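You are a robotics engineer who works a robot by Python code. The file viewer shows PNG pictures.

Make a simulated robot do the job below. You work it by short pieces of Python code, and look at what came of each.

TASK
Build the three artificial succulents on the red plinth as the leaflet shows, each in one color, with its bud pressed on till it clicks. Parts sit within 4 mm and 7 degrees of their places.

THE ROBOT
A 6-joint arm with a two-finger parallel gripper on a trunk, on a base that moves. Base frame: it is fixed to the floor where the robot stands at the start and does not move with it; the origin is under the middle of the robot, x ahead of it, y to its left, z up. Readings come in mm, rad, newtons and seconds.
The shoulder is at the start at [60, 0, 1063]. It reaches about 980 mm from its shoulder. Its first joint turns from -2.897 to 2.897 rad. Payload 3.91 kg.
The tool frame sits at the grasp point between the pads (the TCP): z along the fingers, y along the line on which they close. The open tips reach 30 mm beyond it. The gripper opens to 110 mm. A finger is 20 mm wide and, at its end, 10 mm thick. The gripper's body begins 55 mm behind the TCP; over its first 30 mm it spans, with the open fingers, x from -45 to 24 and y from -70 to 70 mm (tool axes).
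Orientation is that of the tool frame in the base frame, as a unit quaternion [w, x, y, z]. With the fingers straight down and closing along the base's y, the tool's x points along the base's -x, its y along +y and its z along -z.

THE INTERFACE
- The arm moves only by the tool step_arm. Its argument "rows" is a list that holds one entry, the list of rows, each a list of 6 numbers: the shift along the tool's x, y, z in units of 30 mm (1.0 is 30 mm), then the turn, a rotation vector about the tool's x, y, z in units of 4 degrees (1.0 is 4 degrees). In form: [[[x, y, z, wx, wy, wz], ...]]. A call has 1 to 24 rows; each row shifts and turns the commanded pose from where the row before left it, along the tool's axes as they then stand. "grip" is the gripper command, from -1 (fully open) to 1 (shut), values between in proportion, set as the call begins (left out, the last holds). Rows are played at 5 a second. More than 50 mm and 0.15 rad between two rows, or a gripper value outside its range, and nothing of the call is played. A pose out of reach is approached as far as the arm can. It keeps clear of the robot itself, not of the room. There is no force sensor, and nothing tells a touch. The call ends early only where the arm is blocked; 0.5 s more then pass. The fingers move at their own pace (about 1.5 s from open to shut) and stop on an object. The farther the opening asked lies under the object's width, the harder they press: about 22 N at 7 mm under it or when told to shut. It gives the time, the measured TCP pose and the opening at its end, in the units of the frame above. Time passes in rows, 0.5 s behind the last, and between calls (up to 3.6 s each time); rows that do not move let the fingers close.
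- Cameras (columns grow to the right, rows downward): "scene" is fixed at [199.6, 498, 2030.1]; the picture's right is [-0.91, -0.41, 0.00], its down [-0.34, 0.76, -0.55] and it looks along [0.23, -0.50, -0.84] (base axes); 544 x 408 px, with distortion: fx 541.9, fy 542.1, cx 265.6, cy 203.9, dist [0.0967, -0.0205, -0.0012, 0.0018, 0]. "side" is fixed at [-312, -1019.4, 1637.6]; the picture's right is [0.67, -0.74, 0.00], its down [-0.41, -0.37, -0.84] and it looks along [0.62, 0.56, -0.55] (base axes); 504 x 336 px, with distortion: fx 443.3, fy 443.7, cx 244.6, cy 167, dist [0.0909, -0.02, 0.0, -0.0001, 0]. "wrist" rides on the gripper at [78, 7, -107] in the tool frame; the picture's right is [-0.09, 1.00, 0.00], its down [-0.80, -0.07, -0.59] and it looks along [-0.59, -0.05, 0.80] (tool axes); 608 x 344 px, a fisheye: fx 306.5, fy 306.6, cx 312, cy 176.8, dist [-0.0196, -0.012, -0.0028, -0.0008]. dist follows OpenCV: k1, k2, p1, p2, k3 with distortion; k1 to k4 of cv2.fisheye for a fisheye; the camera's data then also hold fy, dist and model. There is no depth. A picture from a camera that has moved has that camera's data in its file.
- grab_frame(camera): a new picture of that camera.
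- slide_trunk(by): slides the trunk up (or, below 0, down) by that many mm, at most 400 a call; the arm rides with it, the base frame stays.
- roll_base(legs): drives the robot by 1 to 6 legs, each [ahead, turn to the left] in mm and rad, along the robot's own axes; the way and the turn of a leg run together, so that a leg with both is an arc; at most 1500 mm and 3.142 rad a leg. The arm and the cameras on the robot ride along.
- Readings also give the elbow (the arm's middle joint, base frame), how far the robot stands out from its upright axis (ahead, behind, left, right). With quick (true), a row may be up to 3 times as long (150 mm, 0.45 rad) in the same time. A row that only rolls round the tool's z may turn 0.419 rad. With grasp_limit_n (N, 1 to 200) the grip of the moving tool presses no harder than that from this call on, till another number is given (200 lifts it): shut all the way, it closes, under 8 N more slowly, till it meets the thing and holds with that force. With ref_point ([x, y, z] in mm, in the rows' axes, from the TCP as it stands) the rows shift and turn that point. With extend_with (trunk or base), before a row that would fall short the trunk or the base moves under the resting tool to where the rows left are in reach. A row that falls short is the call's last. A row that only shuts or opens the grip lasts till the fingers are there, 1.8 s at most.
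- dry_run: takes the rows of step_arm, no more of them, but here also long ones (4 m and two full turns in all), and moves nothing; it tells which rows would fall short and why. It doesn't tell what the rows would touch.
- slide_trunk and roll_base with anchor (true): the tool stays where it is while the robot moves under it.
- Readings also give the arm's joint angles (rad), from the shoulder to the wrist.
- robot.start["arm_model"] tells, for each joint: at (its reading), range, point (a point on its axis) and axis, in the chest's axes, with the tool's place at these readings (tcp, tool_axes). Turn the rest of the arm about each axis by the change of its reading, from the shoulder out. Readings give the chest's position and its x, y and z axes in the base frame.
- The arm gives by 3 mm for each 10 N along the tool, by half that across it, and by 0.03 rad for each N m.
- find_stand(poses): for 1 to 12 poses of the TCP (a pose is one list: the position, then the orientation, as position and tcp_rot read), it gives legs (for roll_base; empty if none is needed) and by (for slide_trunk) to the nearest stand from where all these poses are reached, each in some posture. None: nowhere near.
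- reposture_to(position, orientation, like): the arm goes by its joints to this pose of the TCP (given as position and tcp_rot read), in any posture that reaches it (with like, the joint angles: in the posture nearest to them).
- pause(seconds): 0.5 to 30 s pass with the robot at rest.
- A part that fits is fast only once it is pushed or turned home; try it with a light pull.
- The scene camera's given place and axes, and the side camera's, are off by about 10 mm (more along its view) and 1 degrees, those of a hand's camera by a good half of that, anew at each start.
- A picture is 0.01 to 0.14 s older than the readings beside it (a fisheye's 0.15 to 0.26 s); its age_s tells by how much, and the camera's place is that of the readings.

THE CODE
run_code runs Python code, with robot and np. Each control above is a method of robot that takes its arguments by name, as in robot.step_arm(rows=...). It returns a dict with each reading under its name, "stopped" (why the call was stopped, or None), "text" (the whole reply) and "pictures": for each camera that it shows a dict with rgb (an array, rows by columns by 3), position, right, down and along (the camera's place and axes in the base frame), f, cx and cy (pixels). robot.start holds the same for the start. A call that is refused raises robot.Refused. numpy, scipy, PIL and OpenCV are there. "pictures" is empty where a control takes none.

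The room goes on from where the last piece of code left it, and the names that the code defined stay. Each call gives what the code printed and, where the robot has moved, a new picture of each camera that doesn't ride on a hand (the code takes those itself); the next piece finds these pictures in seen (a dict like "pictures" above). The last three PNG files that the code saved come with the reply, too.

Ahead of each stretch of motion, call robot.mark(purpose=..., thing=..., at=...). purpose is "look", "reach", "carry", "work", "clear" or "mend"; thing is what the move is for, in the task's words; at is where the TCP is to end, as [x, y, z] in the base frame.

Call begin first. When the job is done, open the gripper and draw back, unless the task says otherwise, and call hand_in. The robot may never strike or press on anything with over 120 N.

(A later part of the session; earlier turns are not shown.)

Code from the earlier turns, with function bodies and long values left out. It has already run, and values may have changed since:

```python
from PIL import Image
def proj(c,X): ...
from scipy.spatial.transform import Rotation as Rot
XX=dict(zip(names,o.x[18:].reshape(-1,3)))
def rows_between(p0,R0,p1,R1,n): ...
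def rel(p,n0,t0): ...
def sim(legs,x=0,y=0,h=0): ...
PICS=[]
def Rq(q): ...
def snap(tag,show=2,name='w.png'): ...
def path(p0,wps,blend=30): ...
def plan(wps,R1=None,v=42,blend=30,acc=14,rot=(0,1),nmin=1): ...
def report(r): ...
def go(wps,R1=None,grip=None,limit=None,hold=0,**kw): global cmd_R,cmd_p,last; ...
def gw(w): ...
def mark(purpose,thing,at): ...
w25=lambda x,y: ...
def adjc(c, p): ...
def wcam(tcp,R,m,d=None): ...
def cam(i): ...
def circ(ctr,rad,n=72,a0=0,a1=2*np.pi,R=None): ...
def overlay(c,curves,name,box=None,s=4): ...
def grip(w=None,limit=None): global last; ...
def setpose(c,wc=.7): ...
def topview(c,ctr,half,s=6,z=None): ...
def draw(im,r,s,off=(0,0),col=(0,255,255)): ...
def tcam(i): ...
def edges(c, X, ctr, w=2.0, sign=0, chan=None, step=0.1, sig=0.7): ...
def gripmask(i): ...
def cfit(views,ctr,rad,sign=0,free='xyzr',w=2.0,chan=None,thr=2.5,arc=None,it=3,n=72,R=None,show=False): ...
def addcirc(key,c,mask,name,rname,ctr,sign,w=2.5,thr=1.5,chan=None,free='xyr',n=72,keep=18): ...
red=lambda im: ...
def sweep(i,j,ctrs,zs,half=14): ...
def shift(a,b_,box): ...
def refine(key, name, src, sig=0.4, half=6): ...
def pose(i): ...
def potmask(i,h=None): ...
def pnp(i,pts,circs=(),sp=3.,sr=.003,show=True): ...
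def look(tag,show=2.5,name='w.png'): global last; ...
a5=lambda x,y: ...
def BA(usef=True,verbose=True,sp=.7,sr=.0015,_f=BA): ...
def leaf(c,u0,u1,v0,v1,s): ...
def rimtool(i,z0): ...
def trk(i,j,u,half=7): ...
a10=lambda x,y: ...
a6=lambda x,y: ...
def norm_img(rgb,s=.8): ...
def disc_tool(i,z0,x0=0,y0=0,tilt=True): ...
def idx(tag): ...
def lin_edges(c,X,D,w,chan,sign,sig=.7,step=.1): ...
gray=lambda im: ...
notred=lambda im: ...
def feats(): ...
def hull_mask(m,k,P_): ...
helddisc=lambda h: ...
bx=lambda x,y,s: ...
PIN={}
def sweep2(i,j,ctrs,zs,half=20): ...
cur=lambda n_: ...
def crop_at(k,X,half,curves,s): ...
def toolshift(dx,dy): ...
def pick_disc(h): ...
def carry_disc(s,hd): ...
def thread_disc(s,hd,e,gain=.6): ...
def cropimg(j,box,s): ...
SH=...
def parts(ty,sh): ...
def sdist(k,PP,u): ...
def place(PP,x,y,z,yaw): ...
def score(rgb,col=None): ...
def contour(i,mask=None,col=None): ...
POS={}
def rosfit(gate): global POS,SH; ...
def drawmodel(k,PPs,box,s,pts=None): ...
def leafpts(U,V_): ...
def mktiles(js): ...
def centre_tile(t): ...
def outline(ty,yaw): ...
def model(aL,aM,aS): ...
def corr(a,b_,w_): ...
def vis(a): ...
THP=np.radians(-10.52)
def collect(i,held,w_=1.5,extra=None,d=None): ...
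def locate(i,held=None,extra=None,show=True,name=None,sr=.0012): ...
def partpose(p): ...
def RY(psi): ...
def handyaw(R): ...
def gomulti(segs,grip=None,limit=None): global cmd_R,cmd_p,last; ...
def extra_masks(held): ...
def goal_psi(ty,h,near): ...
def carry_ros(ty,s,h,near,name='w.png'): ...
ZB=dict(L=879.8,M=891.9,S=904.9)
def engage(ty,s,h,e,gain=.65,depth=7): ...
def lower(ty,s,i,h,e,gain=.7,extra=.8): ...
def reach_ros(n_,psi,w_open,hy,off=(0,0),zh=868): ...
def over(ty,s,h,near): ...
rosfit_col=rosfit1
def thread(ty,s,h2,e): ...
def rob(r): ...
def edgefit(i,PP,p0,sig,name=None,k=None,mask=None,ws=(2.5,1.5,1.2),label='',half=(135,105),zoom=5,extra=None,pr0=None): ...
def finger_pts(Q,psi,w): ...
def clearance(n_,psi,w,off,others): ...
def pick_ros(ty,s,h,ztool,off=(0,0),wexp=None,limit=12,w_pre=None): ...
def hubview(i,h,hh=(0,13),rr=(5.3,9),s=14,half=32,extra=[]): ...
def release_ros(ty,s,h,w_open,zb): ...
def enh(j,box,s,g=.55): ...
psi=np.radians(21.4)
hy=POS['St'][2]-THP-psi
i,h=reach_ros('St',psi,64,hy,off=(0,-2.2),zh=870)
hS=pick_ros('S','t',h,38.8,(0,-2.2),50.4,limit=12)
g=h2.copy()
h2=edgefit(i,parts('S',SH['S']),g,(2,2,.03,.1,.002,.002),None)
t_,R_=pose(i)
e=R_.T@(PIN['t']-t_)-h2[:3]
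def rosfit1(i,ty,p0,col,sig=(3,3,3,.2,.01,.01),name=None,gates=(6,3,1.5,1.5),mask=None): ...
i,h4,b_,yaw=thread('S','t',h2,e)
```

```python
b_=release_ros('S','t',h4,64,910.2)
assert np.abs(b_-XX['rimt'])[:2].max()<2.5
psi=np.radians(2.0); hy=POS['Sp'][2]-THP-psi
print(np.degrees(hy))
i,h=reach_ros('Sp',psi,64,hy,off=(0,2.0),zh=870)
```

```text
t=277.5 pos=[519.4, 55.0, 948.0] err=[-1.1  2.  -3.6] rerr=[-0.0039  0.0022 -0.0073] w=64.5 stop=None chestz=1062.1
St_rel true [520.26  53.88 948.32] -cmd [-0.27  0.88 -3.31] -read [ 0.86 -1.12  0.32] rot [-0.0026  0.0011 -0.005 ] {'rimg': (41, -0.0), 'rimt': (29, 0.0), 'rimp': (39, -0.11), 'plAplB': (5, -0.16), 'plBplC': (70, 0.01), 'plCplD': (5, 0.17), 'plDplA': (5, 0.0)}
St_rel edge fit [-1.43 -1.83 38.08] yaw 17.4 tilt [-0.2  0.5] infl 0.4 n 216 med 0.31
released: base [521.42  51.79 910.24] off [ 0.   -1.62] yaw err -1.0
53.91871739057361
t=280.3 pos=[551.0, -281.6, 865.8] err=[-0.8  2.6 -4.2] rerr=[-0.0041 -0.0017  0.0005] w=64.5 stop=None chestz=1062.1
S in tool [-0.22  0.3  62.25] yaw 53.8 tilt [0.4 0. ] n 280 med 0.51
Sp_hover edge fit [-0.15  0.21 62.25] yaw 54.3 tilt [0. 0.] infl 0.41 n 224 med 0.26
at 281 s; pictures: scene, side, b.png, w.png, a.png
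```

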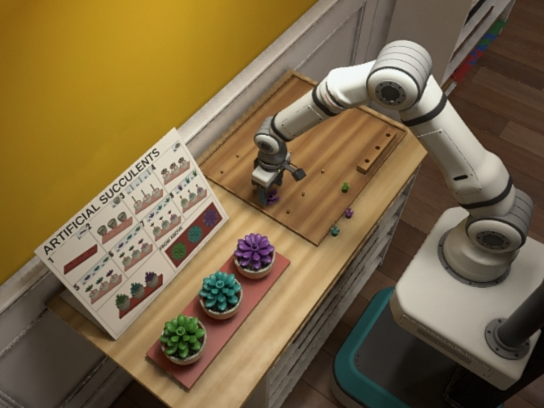

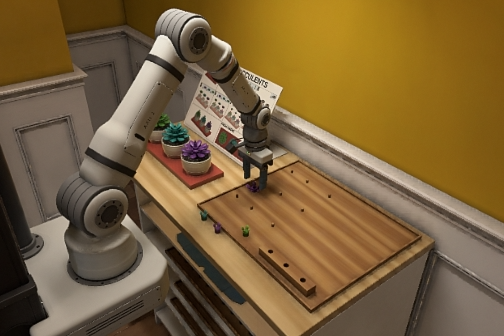

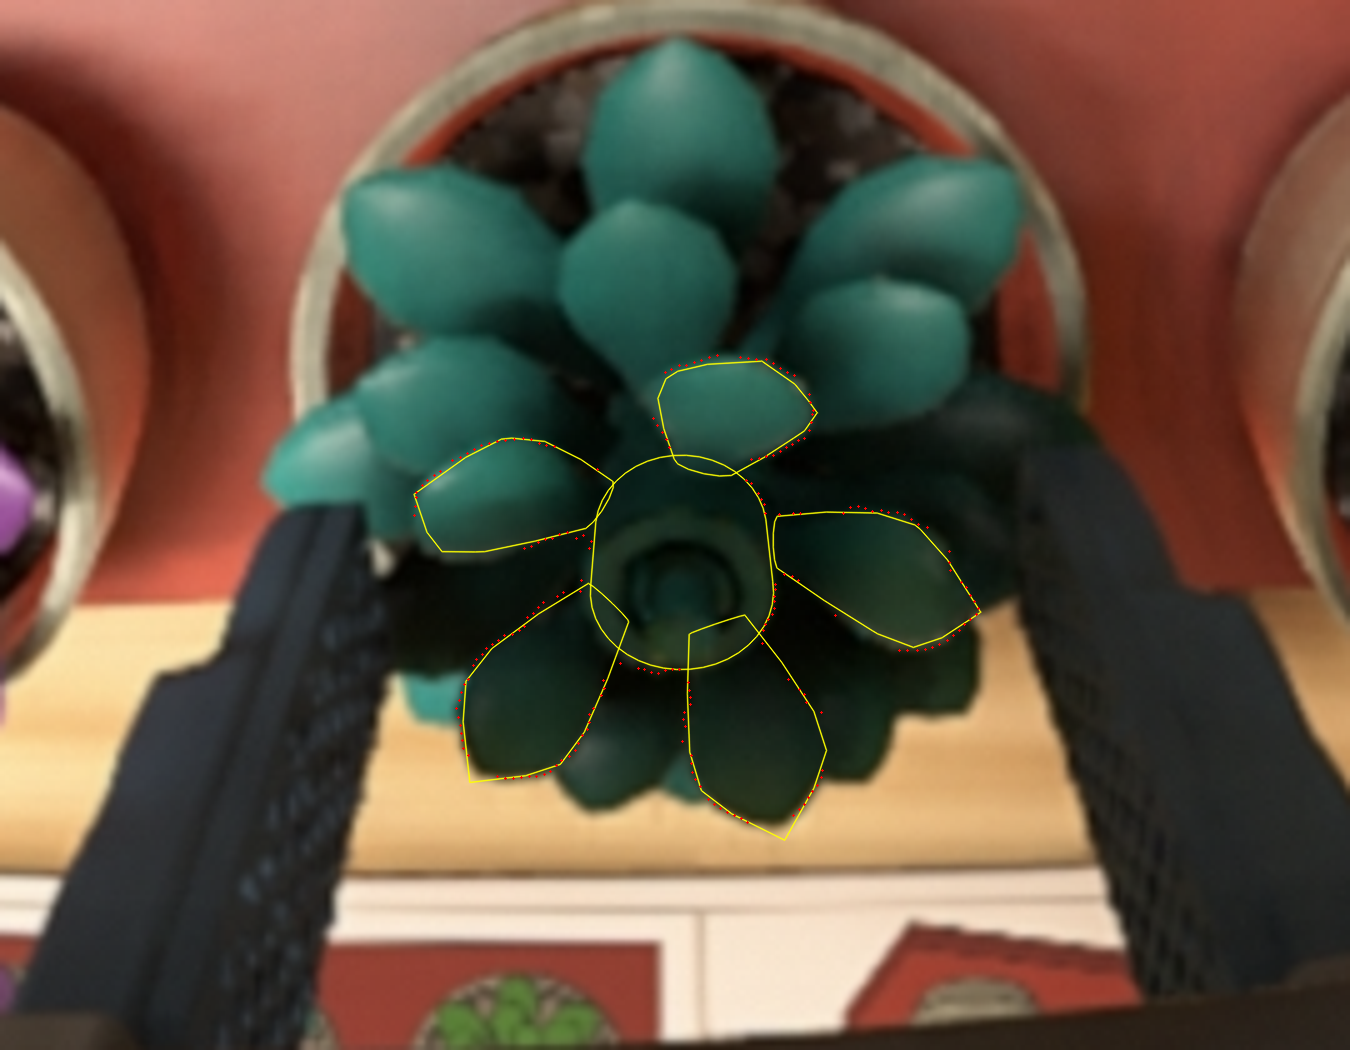

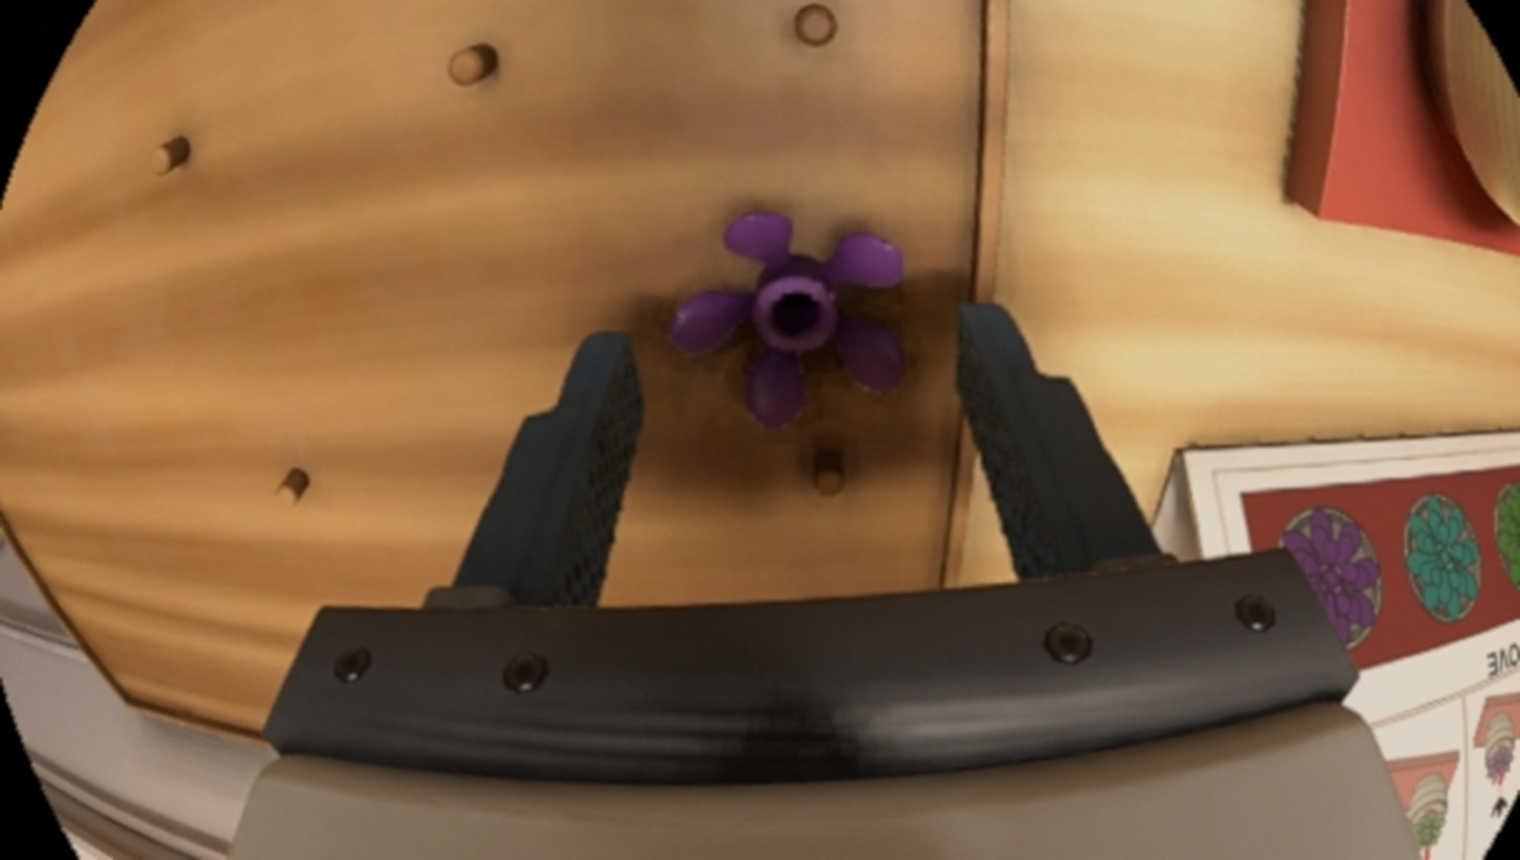

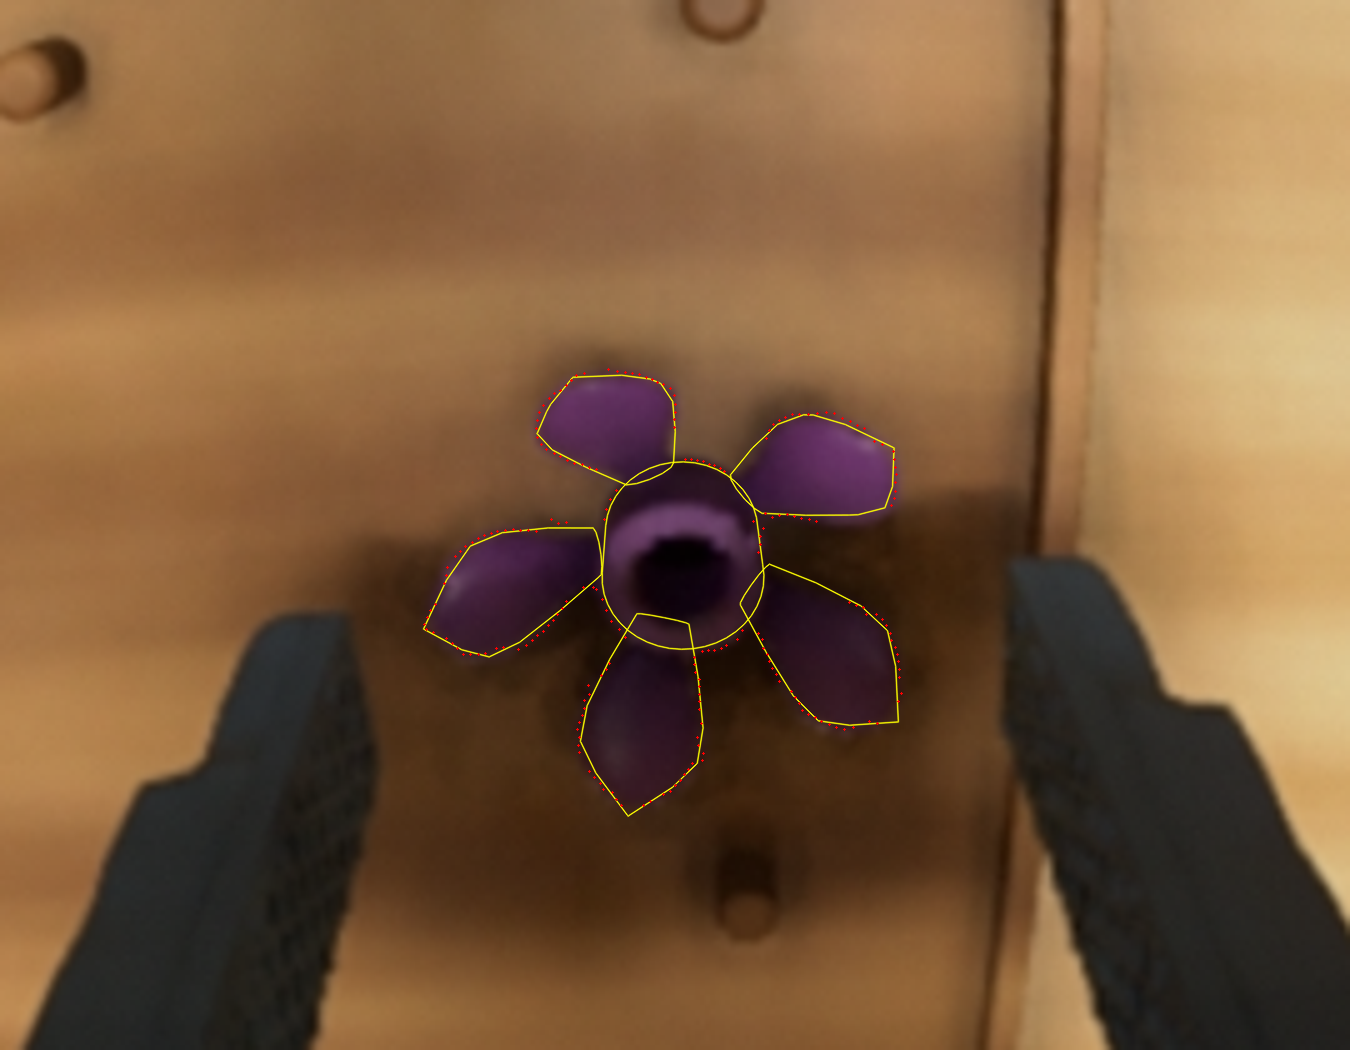

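```python
hS=pick_ros('S','p',h,39.2,(0,2.0),50.4,limit=12)
assert np.abs(hS[4:]).max()<.06 and abs(hS[0])<2.5
i,h2,e=over('S','p',hS,np.radians(40))
```

```text
t=282.0 pos=[550.2, -284.1, 843.1] err=[-1.5  1.5 -3.9] rerr=[-0.0041 -0.0017  0.0005] w=64.5 stop=None chestz=1062.1
t=283.2 pos=[550.6, -284.1, 843.2] err=[-1.1  1.5 -3.8] rerr=[-0.004   0.0003  0.0005] w=50.0 stop=None chestz=1062.1
S in tool [-1.62  1.74 41.1 ] yaw 54.0 tilt [ 0.4 -0.6] n 249 med 0.47
Sp_grip edge fit [-1.84  1.82 41.1 ] yaw 54.5 tilt [-0.1  0.2] infl 0.93 n 183 med 0.31
t=285.9 pos=[496.1, -75.2, 977.5] err=[-0.3  2.9 -2.5] rerr=[-0.0019 -0.0005 -0.0001] w=50.0 stop=None chestz=1062.1
psi 39.5
Sp_over edge fit [-2.03  1.45 41.1 ] yaw 54.6 tilt [-0.  -0.1] infl 0.12 n 167 med 0.29
Sp_over true [495.31 -77.21 978.87] -cmd [-1.08  0.86 -1.14] -read [-0.99 -2.01  1.67] rot [-0.0007  0.0014  0.0004] {'rimg': (24, 0.0), 'rimt': (21, 0.22), 'rimp': (33, 0.01), 'plAplB': (23, 0.0), 'plBplC': (84, -0.08), 'plDplA': (6, -0.05)}
to pin (tool) [-1.16 -0.18  7.36]
at 286 s; pictures: scene, side, b.png, w.png, a.png
```

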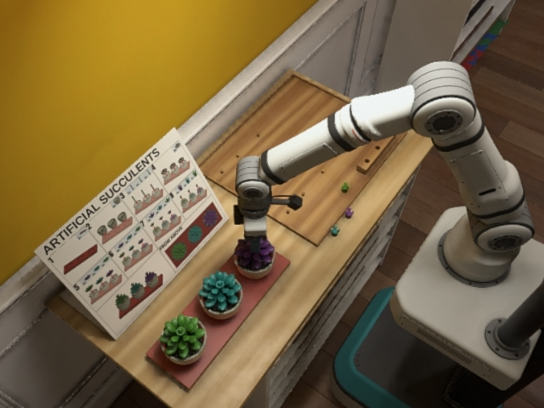

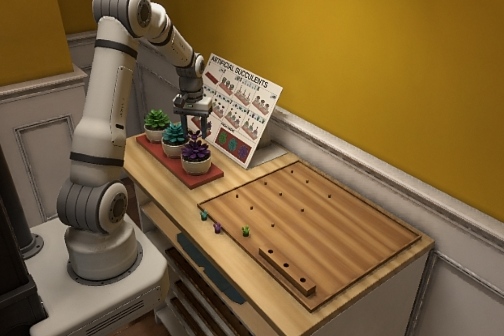

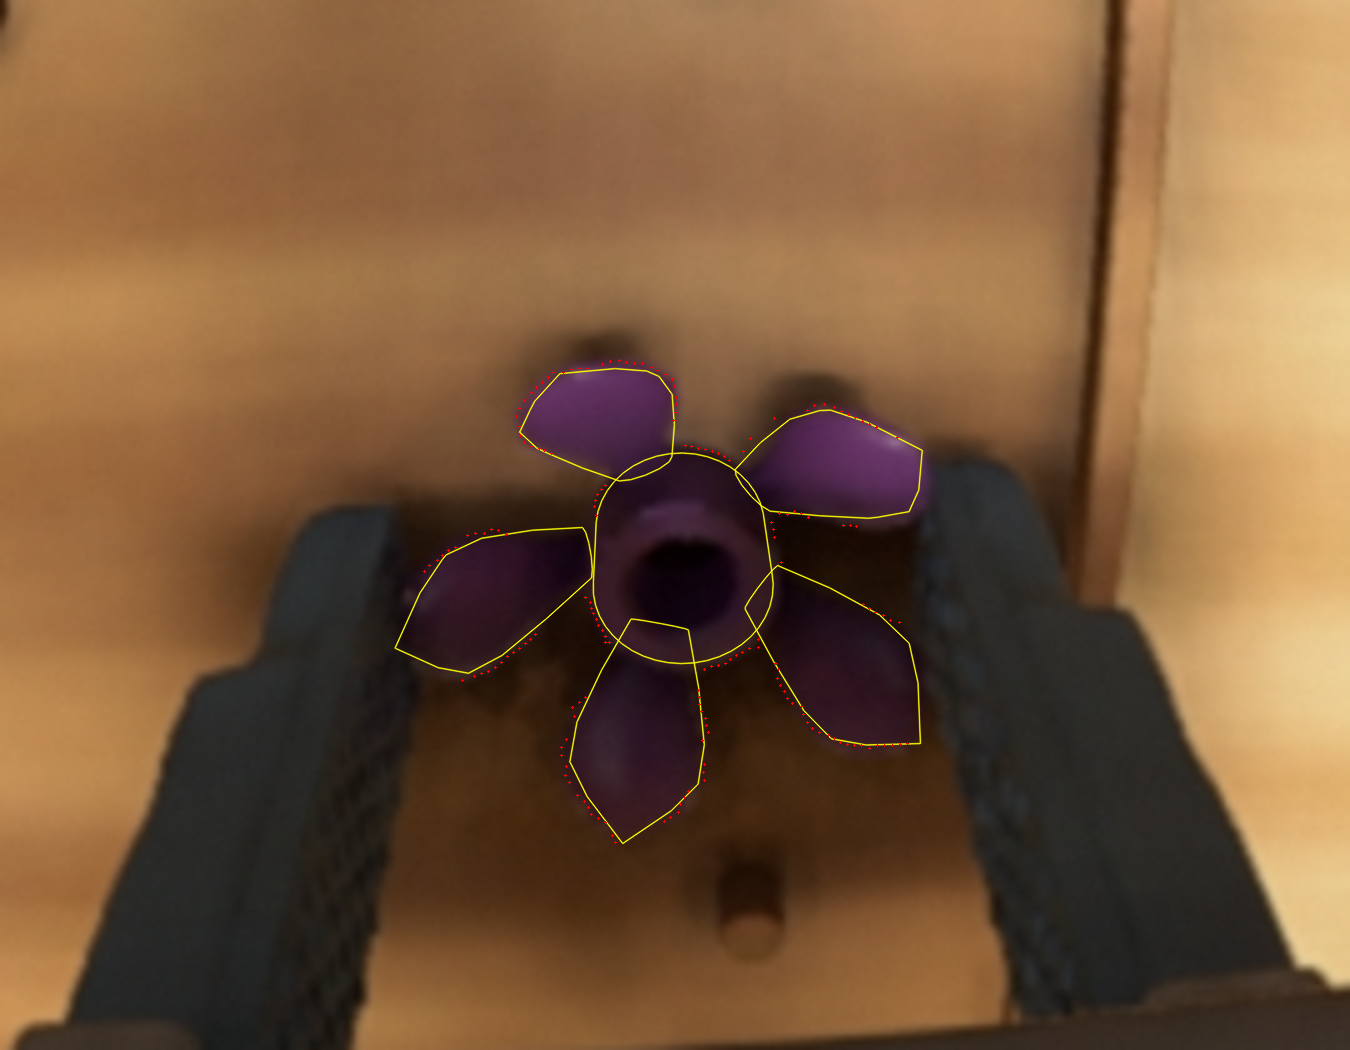

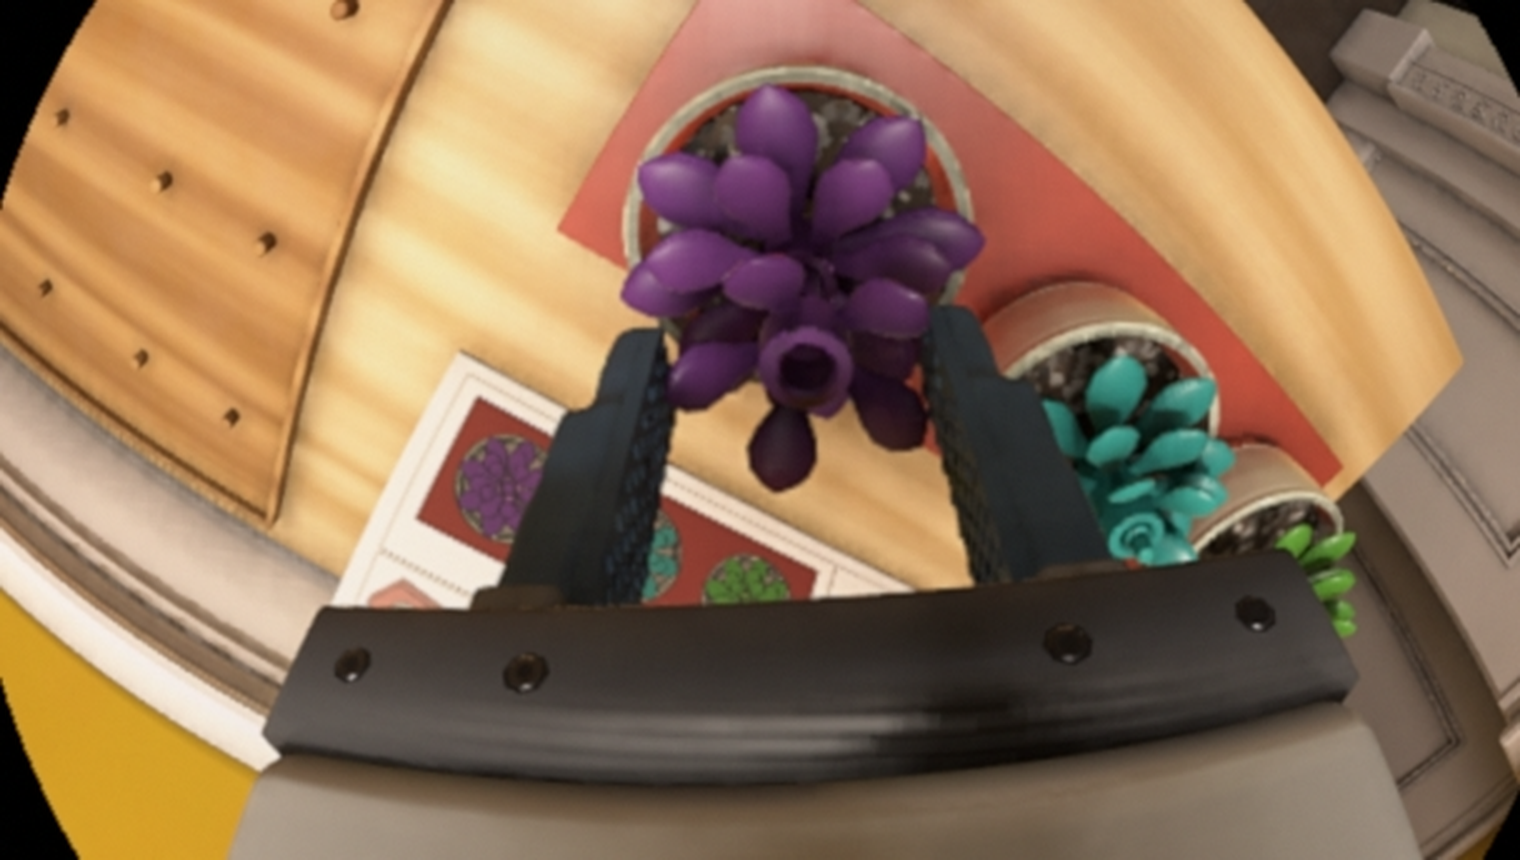

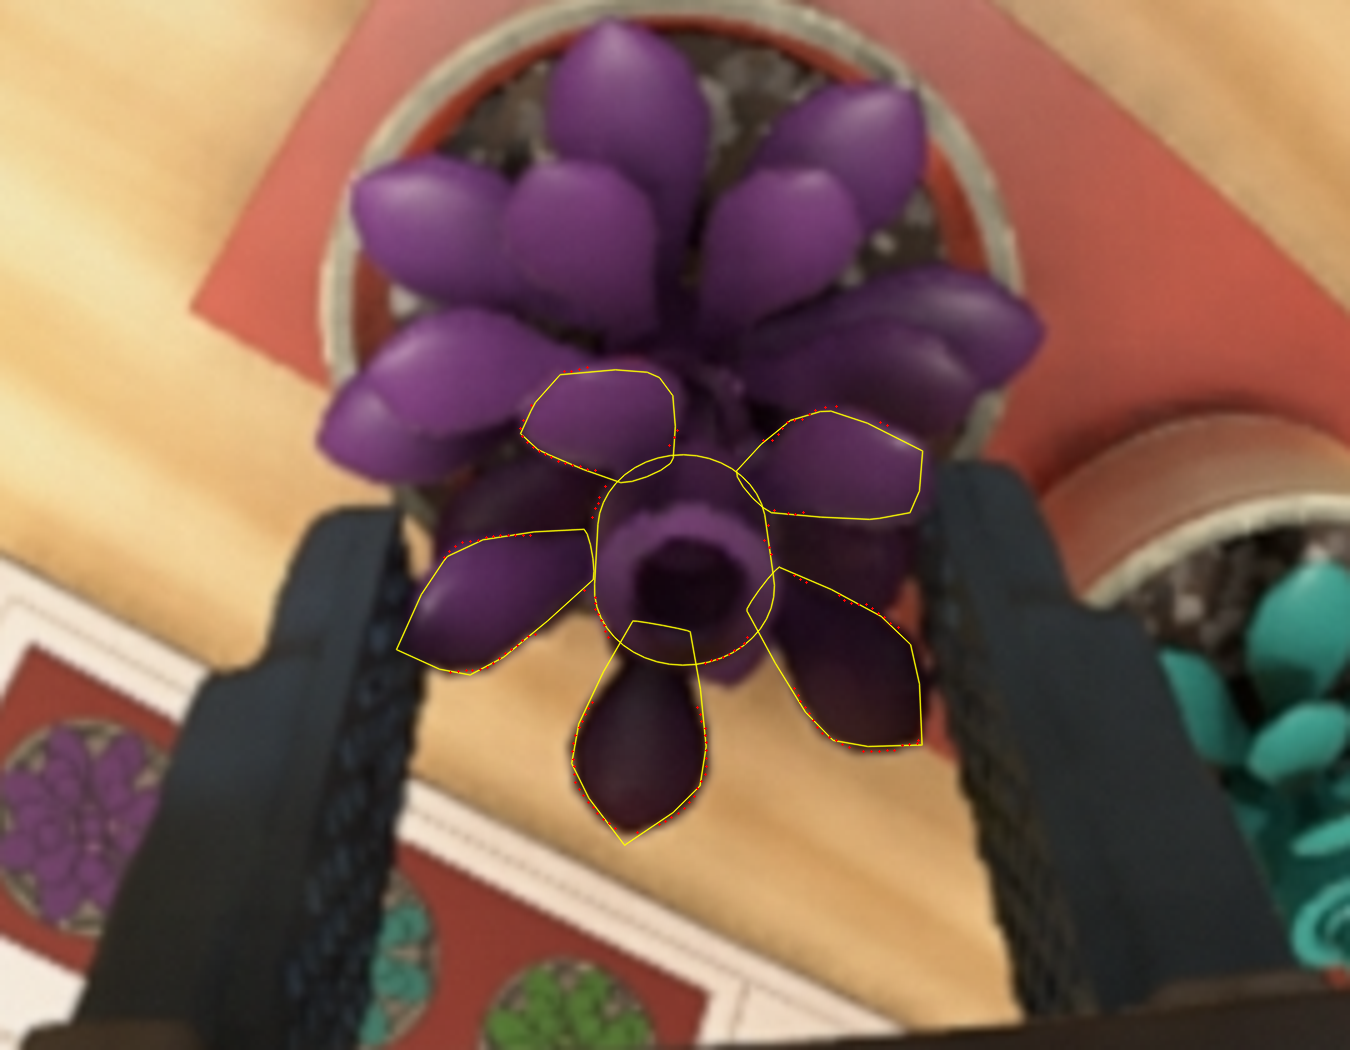

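```python
g=h2.copy(); g[2]=40.3; g[0]+=.45
h2=edgefit(i,parts('S',SH['S']),g,(2,2,.03,.1,.002,.002),None)
t_,R_=pose(i); e=R_.T@(PIN['p']-t_)-h2[:3]; print(e.round(2))
ZB['S']=909.8
i,h4,b_,yaw=thread('S','p',h2,e)
Image.fromarray(enh(i,(283,105,363,185),10)).save('b.png')
```

```text
edge fit [-1.58  1.48 40.3 ] yaw 54.7 tilt [-0.  -0.1] infl 0.04 n 174 med 0.3
[-1.61 -0.21  8.16]
t=287.6 pos=[496.3, -75.2, 961.0] err=[-1.1  2.5 -3.8] rerr=[-0.0019 -0.0005 -0.0001] w=50.0 stop=None chestz=1062.1
Sp_on edge fit [-1.56  1.62 40.29] yaw 54.8 tilt [-0.1 -0.2] infl 0.56 n 171 med 0.34
Sp_on true [496.18 -77.   962.47] -cmd [-1.2   0.68 -2.37] -read [-0.12 -1.8   1.27] rot [-0.0006  0.0016  0.0003] {'rimg': (20, 0.18), 'rimt': (21, 0.24), 'rimp': (32, 0.08), 'plAplB': (23, 0.0), 'plBplC': (84, -0.09), 'plDplA': (9, 0.0)}
to pin (tool) [-0.75 -0.12 -8.23]
t=289.5 pos=[496.4, -74.5, 948.7] err=[-1.5  3.  -3. ] rerr=[-0.0019 -0.0005 -0.0001] w=50.0 stop=None chestz=1062.1
Sp_down edge fit [-1.54  1.97 40.29] yaw 54.8 tilt [-0.  -0.1] infl 1.01 n 178 med 0.32
Sp_down true [497.06 -76.83 949.63] -cmd [-0.81  0.67 -2.03] -read [ 0.66 -2.23  0.93] rot [-0.0008  0.0017  0.0002] {'rimg': (14, 0.3), 'rimt': (23, 0.24), 'rimp': (31, 0.15), 'plAplB': (23, -0.0), 'plBplC': (84, -0.08), 'plDplA': (13, -0.0)}
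base [497.39 -74.4  909.34] off [-0.03  0.19] yaw err 0.3
at 290 s; pictures: scene, side, w.png, a.png, b.png
```

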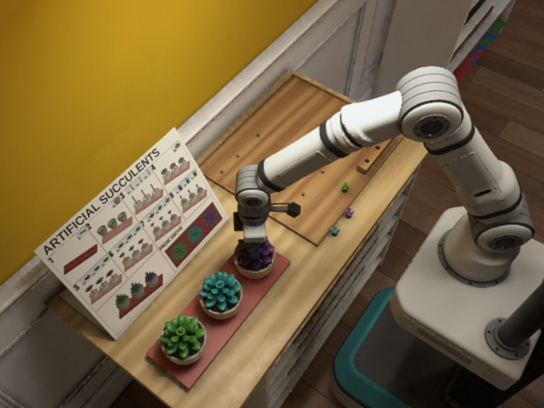

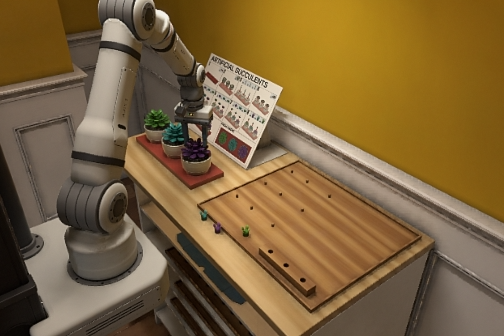

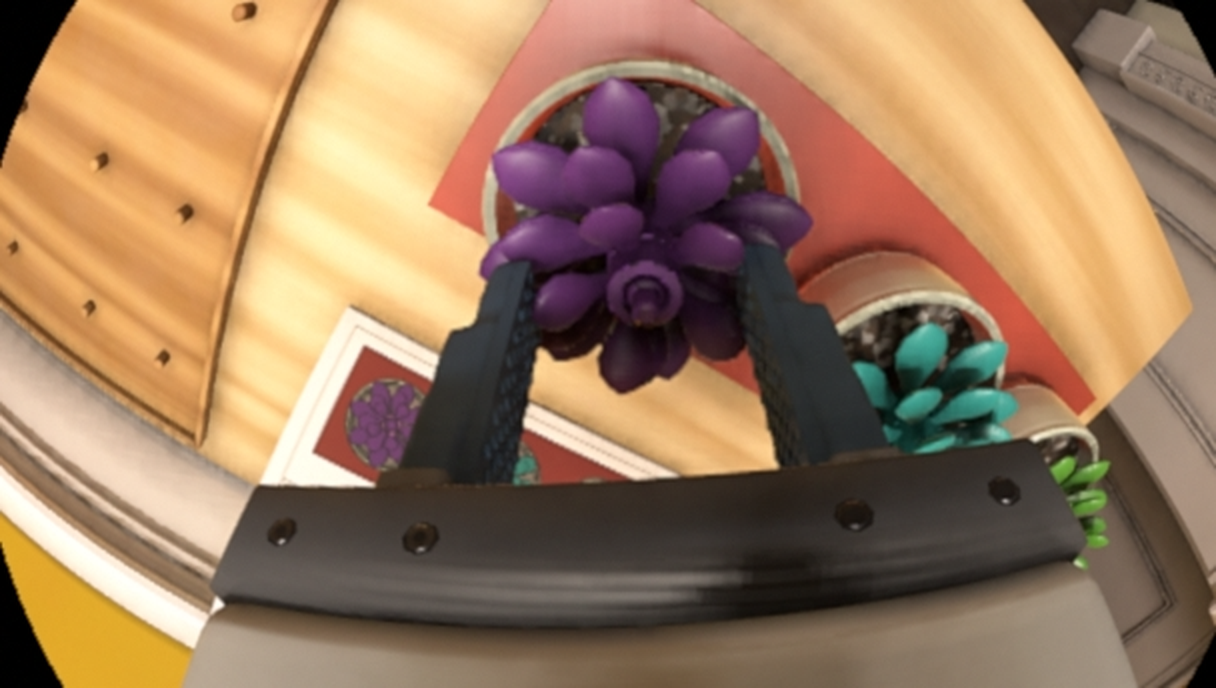

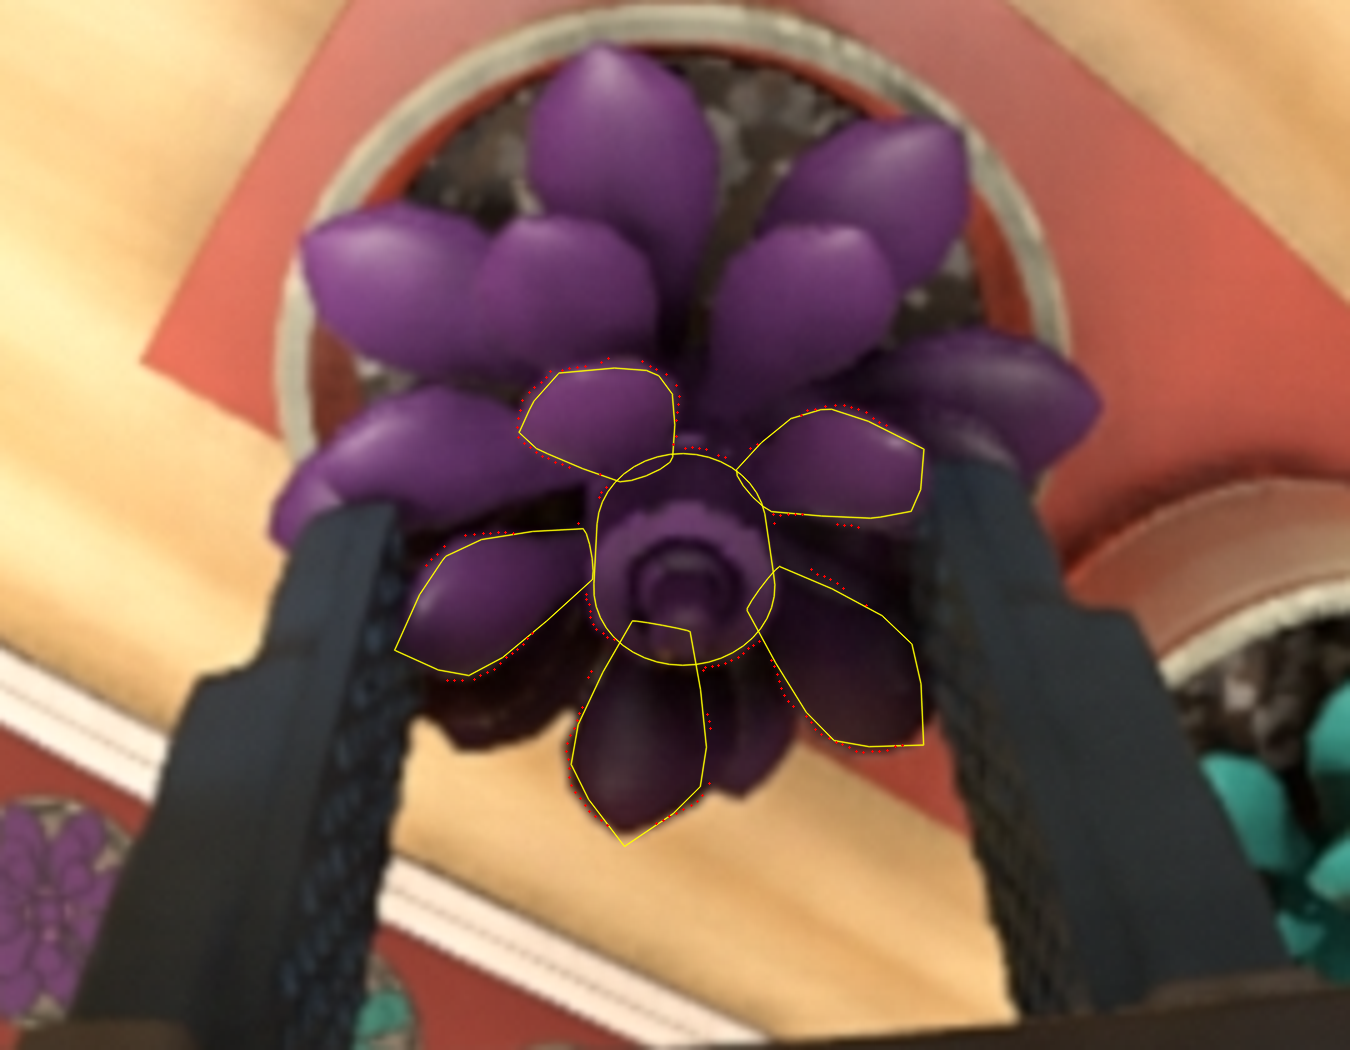

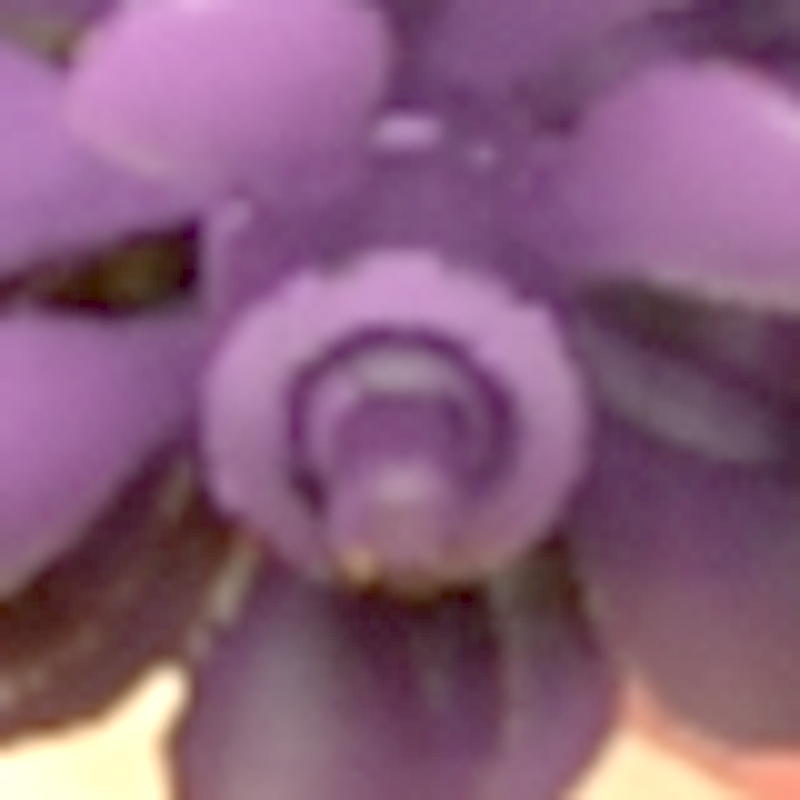

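```python
b_=release_ros('S','p',h4,64,909.5)
BP={'g':np.array([380.8,-401.5,817]),'p':np.array([341.5,-329.6,811]),'t':np.array([352,-263,811.])}
VB={}
for s in 'gtp':
    L_=[]
    for j in range(len(PICS)):
        try:
            if 'tcp_read' not in PICS[j]: setpose(PICS[j],.5)
            k=cam(j)
        except Exception as ex: continue
        u=proj(k,BP[s])[0]; d=np.linalg.norm(k['position']-BP[s])
        if 22<u[0]<586 and 20<u[1]<325 and np.hypot(u[0]-312,u[1]-177)<290 and d<330 and gripmask(j)[int(u[1]),int(u[0])]==0: L_.append((round(d),j,PICS[j]['tag']))
    VB[s]=sorted(L_); print(s,VB[s][:10])
rows=[]
for s in 'gtp':
    ims=[crop_at(cam(j),BP[s][None],36,[],4) for d,j,t in VB[s][:6]]
    while len(ims)<6: ims.append(np.zeros_like(ims[0]))
    rows.append(np.hstack(ims))
Image.fromarray(np.vstack(rows)).save('a.png')
```

```text
t=290.7 pos=[496.5, -74.6, 948.5] err=[-1.4  2.9 -3.2] rerr=[-0.0019 -0.0005 -0.0001] w=64.4 stop=None chestz=1062.1
Sp_rel true [497.14 -76.78 949.54] -cmd [-0.74  0.72 -2.12] -read [ 0.64 -2.18  1.04] rot [-0.0007  0.0012  0.0001] {'rimg': (14, 0.4), 'rimt': (19, 0.13), 'rimp': (32, 0.09), 'plAplB': (23, 0.0), 'plBplC': (84, -0.08), 'plDplA': (18, 0.01)}
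Sp_rel edge fit [-0.19  2.   38.38] yaw 54.9 tilt [0.1 0.3] infl 0.47 n 201 med 0.29
released: base [496.29 -74.97 911.17] off [-1.13 -0.38] yaw err 0.4
g [(223, 32, 'stp_grip'), (231, 90, 'Sg_grip'), (250, 89, 'Sg_hover'), (257, 20, 'stg_grip'), (283, 31, 'stp_hover'), (300, 27, 'stt_grip'), (309, 19, 'stg_hover')]
t [(149, 90, 'Sg_grip'), (173, 89, 'Sg_hover')]
p [(156, 78, 'Mt_grip'), (174, 77, 'Mt_hover'), (186, 90, 'Sg_grip'), (207, 89, 'Sg_hover'), (252, 32, 'stp_grip'), (308, 31, 'stp_hover')]
at 291 s; pictures: scene, side, b.png, a.png
```

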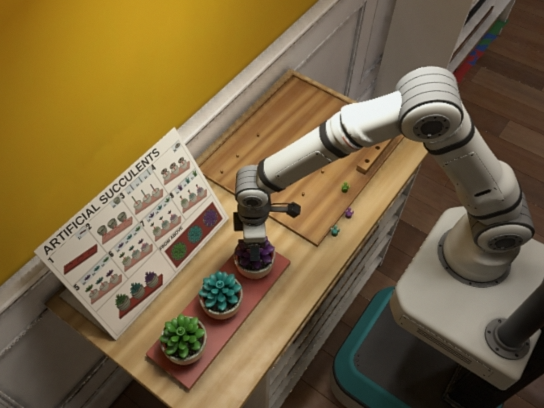

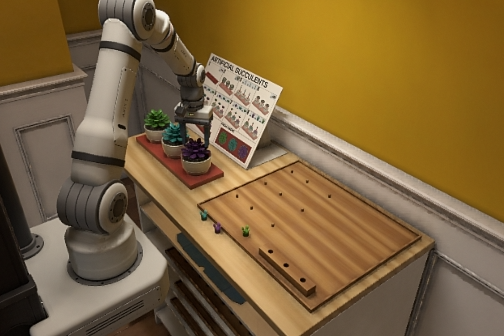

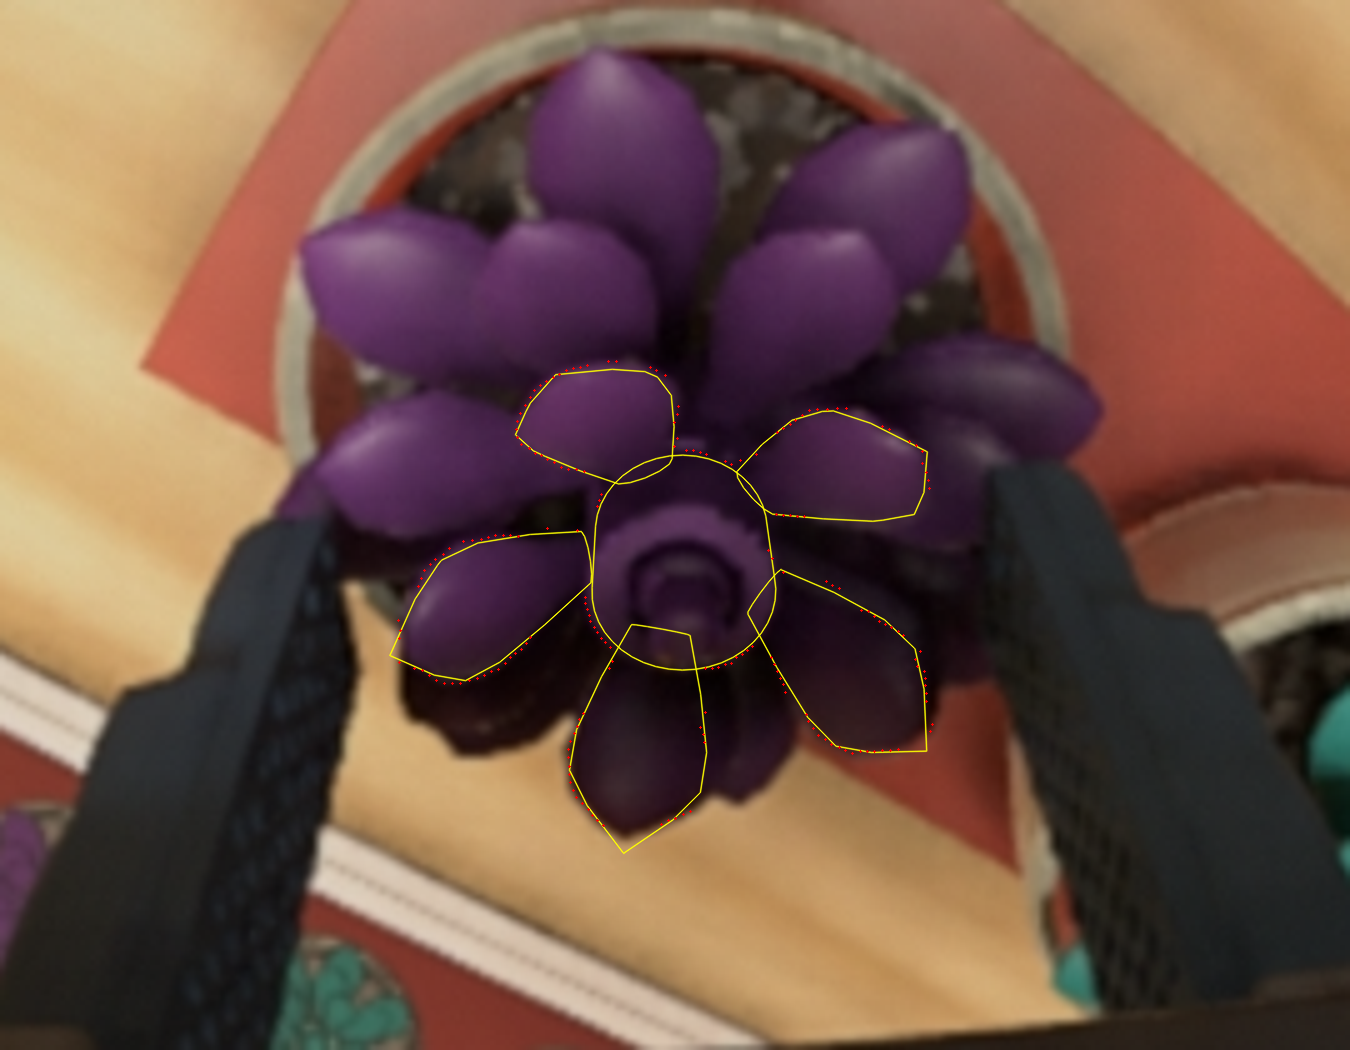

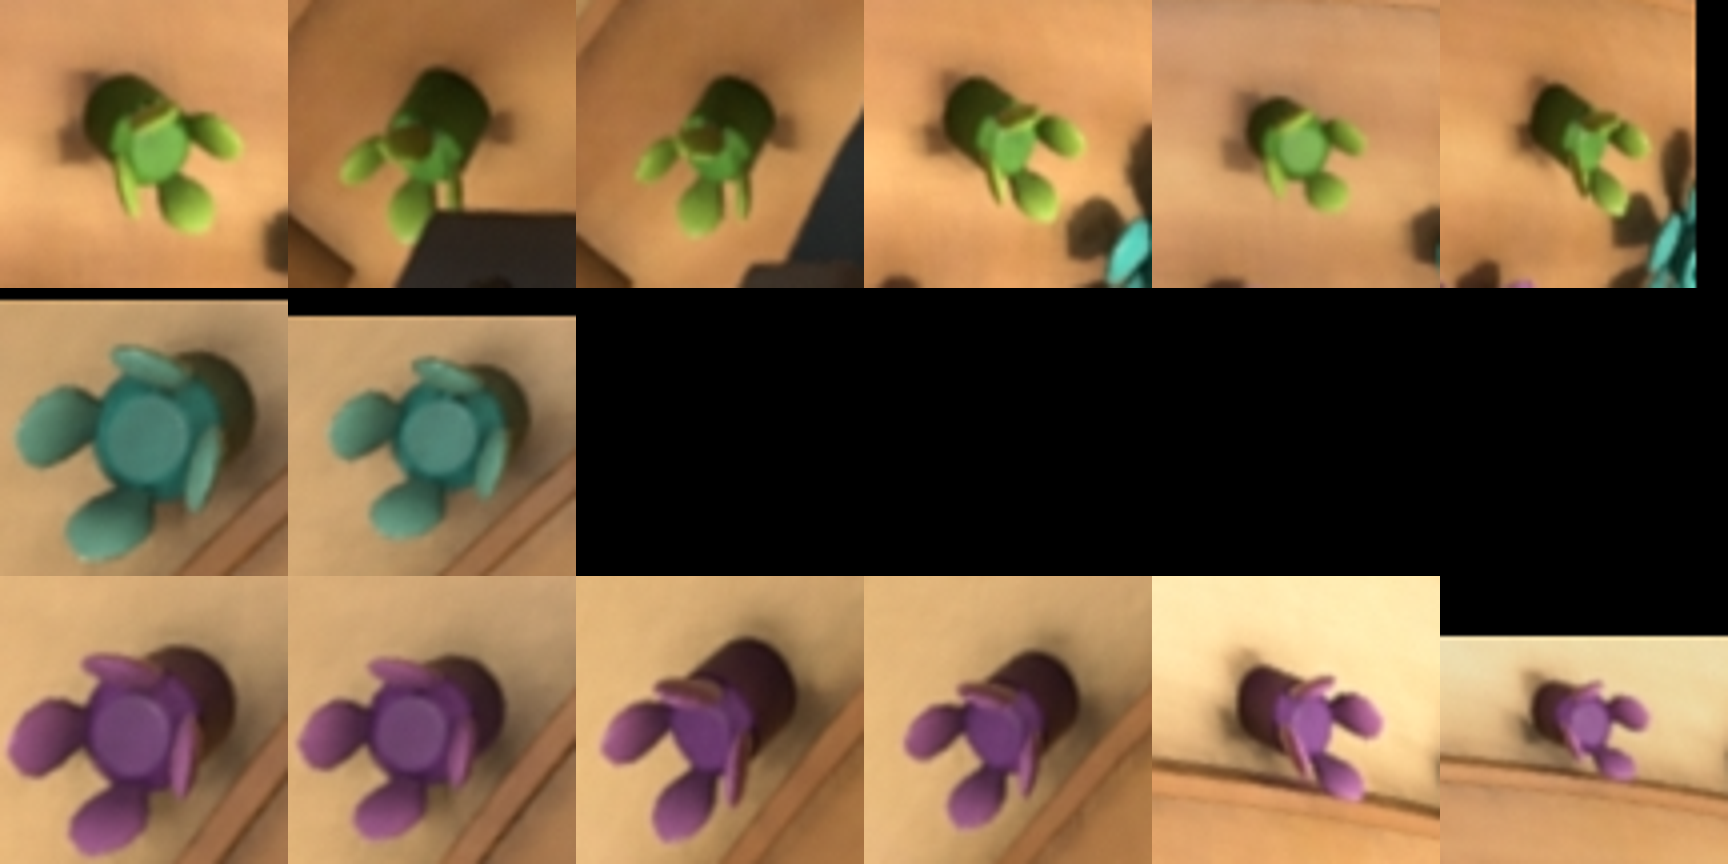

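```python
def budparts(sh):
    rb,hb,rt,ht,r0,z0,r1,z1,wd,th,pk=sh
    d=np.array([r1-r0,z1-z0]); d=d/np.linalg.norm(d); nr=np.array([-d[1],d[0]])
    s=np.array([0,.08,.25,.45,.65,.85,.96,1.]); u=2*s-1; W_=wd*np.sqrt(np.clip(1-u*u,.01,1))*(1+pk*u)
    c=np.array([r0,z0])+s[:,None]*np.array([r1-r0,z1-z0]); a=np.linspace(0,2*np.pi,10,endpoint=False)
    rz=c[:,None,:]+(W_*th)[:,None,None]*np.sin(a)[None,:,None]*nr; y=W_[:,None]*np.cos(a)[None]
    leaf=np.stack([rz[...,0],y,rz[...,1]],-1).reshape(-1,3)
    out=[leaf@Rot.from_euler('z',np.pi/2*k).as_matrix().T for k in range(4)]
    out.append(np.vstack([circ([0,0,0],rb,30),circ([0,0,hb],rb,30),circ([0,0,ht],rt,20)]))
    return np.array(out)
SHB=np.array([8,14,5.5,17,6,12,15,29,5,.25,0.])
ZT={'g':803.3,'t':797.8,'p':797.8}
BPOS={'g':np.array([380.8,-401.5,THP+np.radians(29)]),'t':np.array([352,-263,THP+np.radians(46)]),'p':np.array([341.5,-329.6,THP+np.radians(63)])}
VIEWS=[('g',32),('g',89),('g',20),('g',31),('t',90),('t',89),('p',78),('p',77),('p',90),('p',89),('p',32),('p',31)]
OFF={v:np.zeros(2) for v in VIEWS}
def budworld(s,j,sh,bp,off): return place(budparts(sh),bp[0]+off[0],bp[1]+off[1],ZT[s],bp[2])
def showbuds(name='a.png'):
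    ims=[]
    for s,j in VIEWS:
        k=cam(j); Q=budworld(s,j,SHB,BPOS[s],OFF[s,j]); c0=proj(k,np.r_[BPOS[s][:2],ZT[s]+14][None])[0]
        ims.append(drawmodel(k,[Q],(int(c0[0])-36,int(c0[1])-36,int(c0[0])+36,int(c0[1])+36),6))
    Image.fromarray(np.vstack([np.hstack(ims[a:a+4]) for a in(0,4,8)])).save(name)
showbuds()
```

```text
at 291 s; pictures: a.png
```

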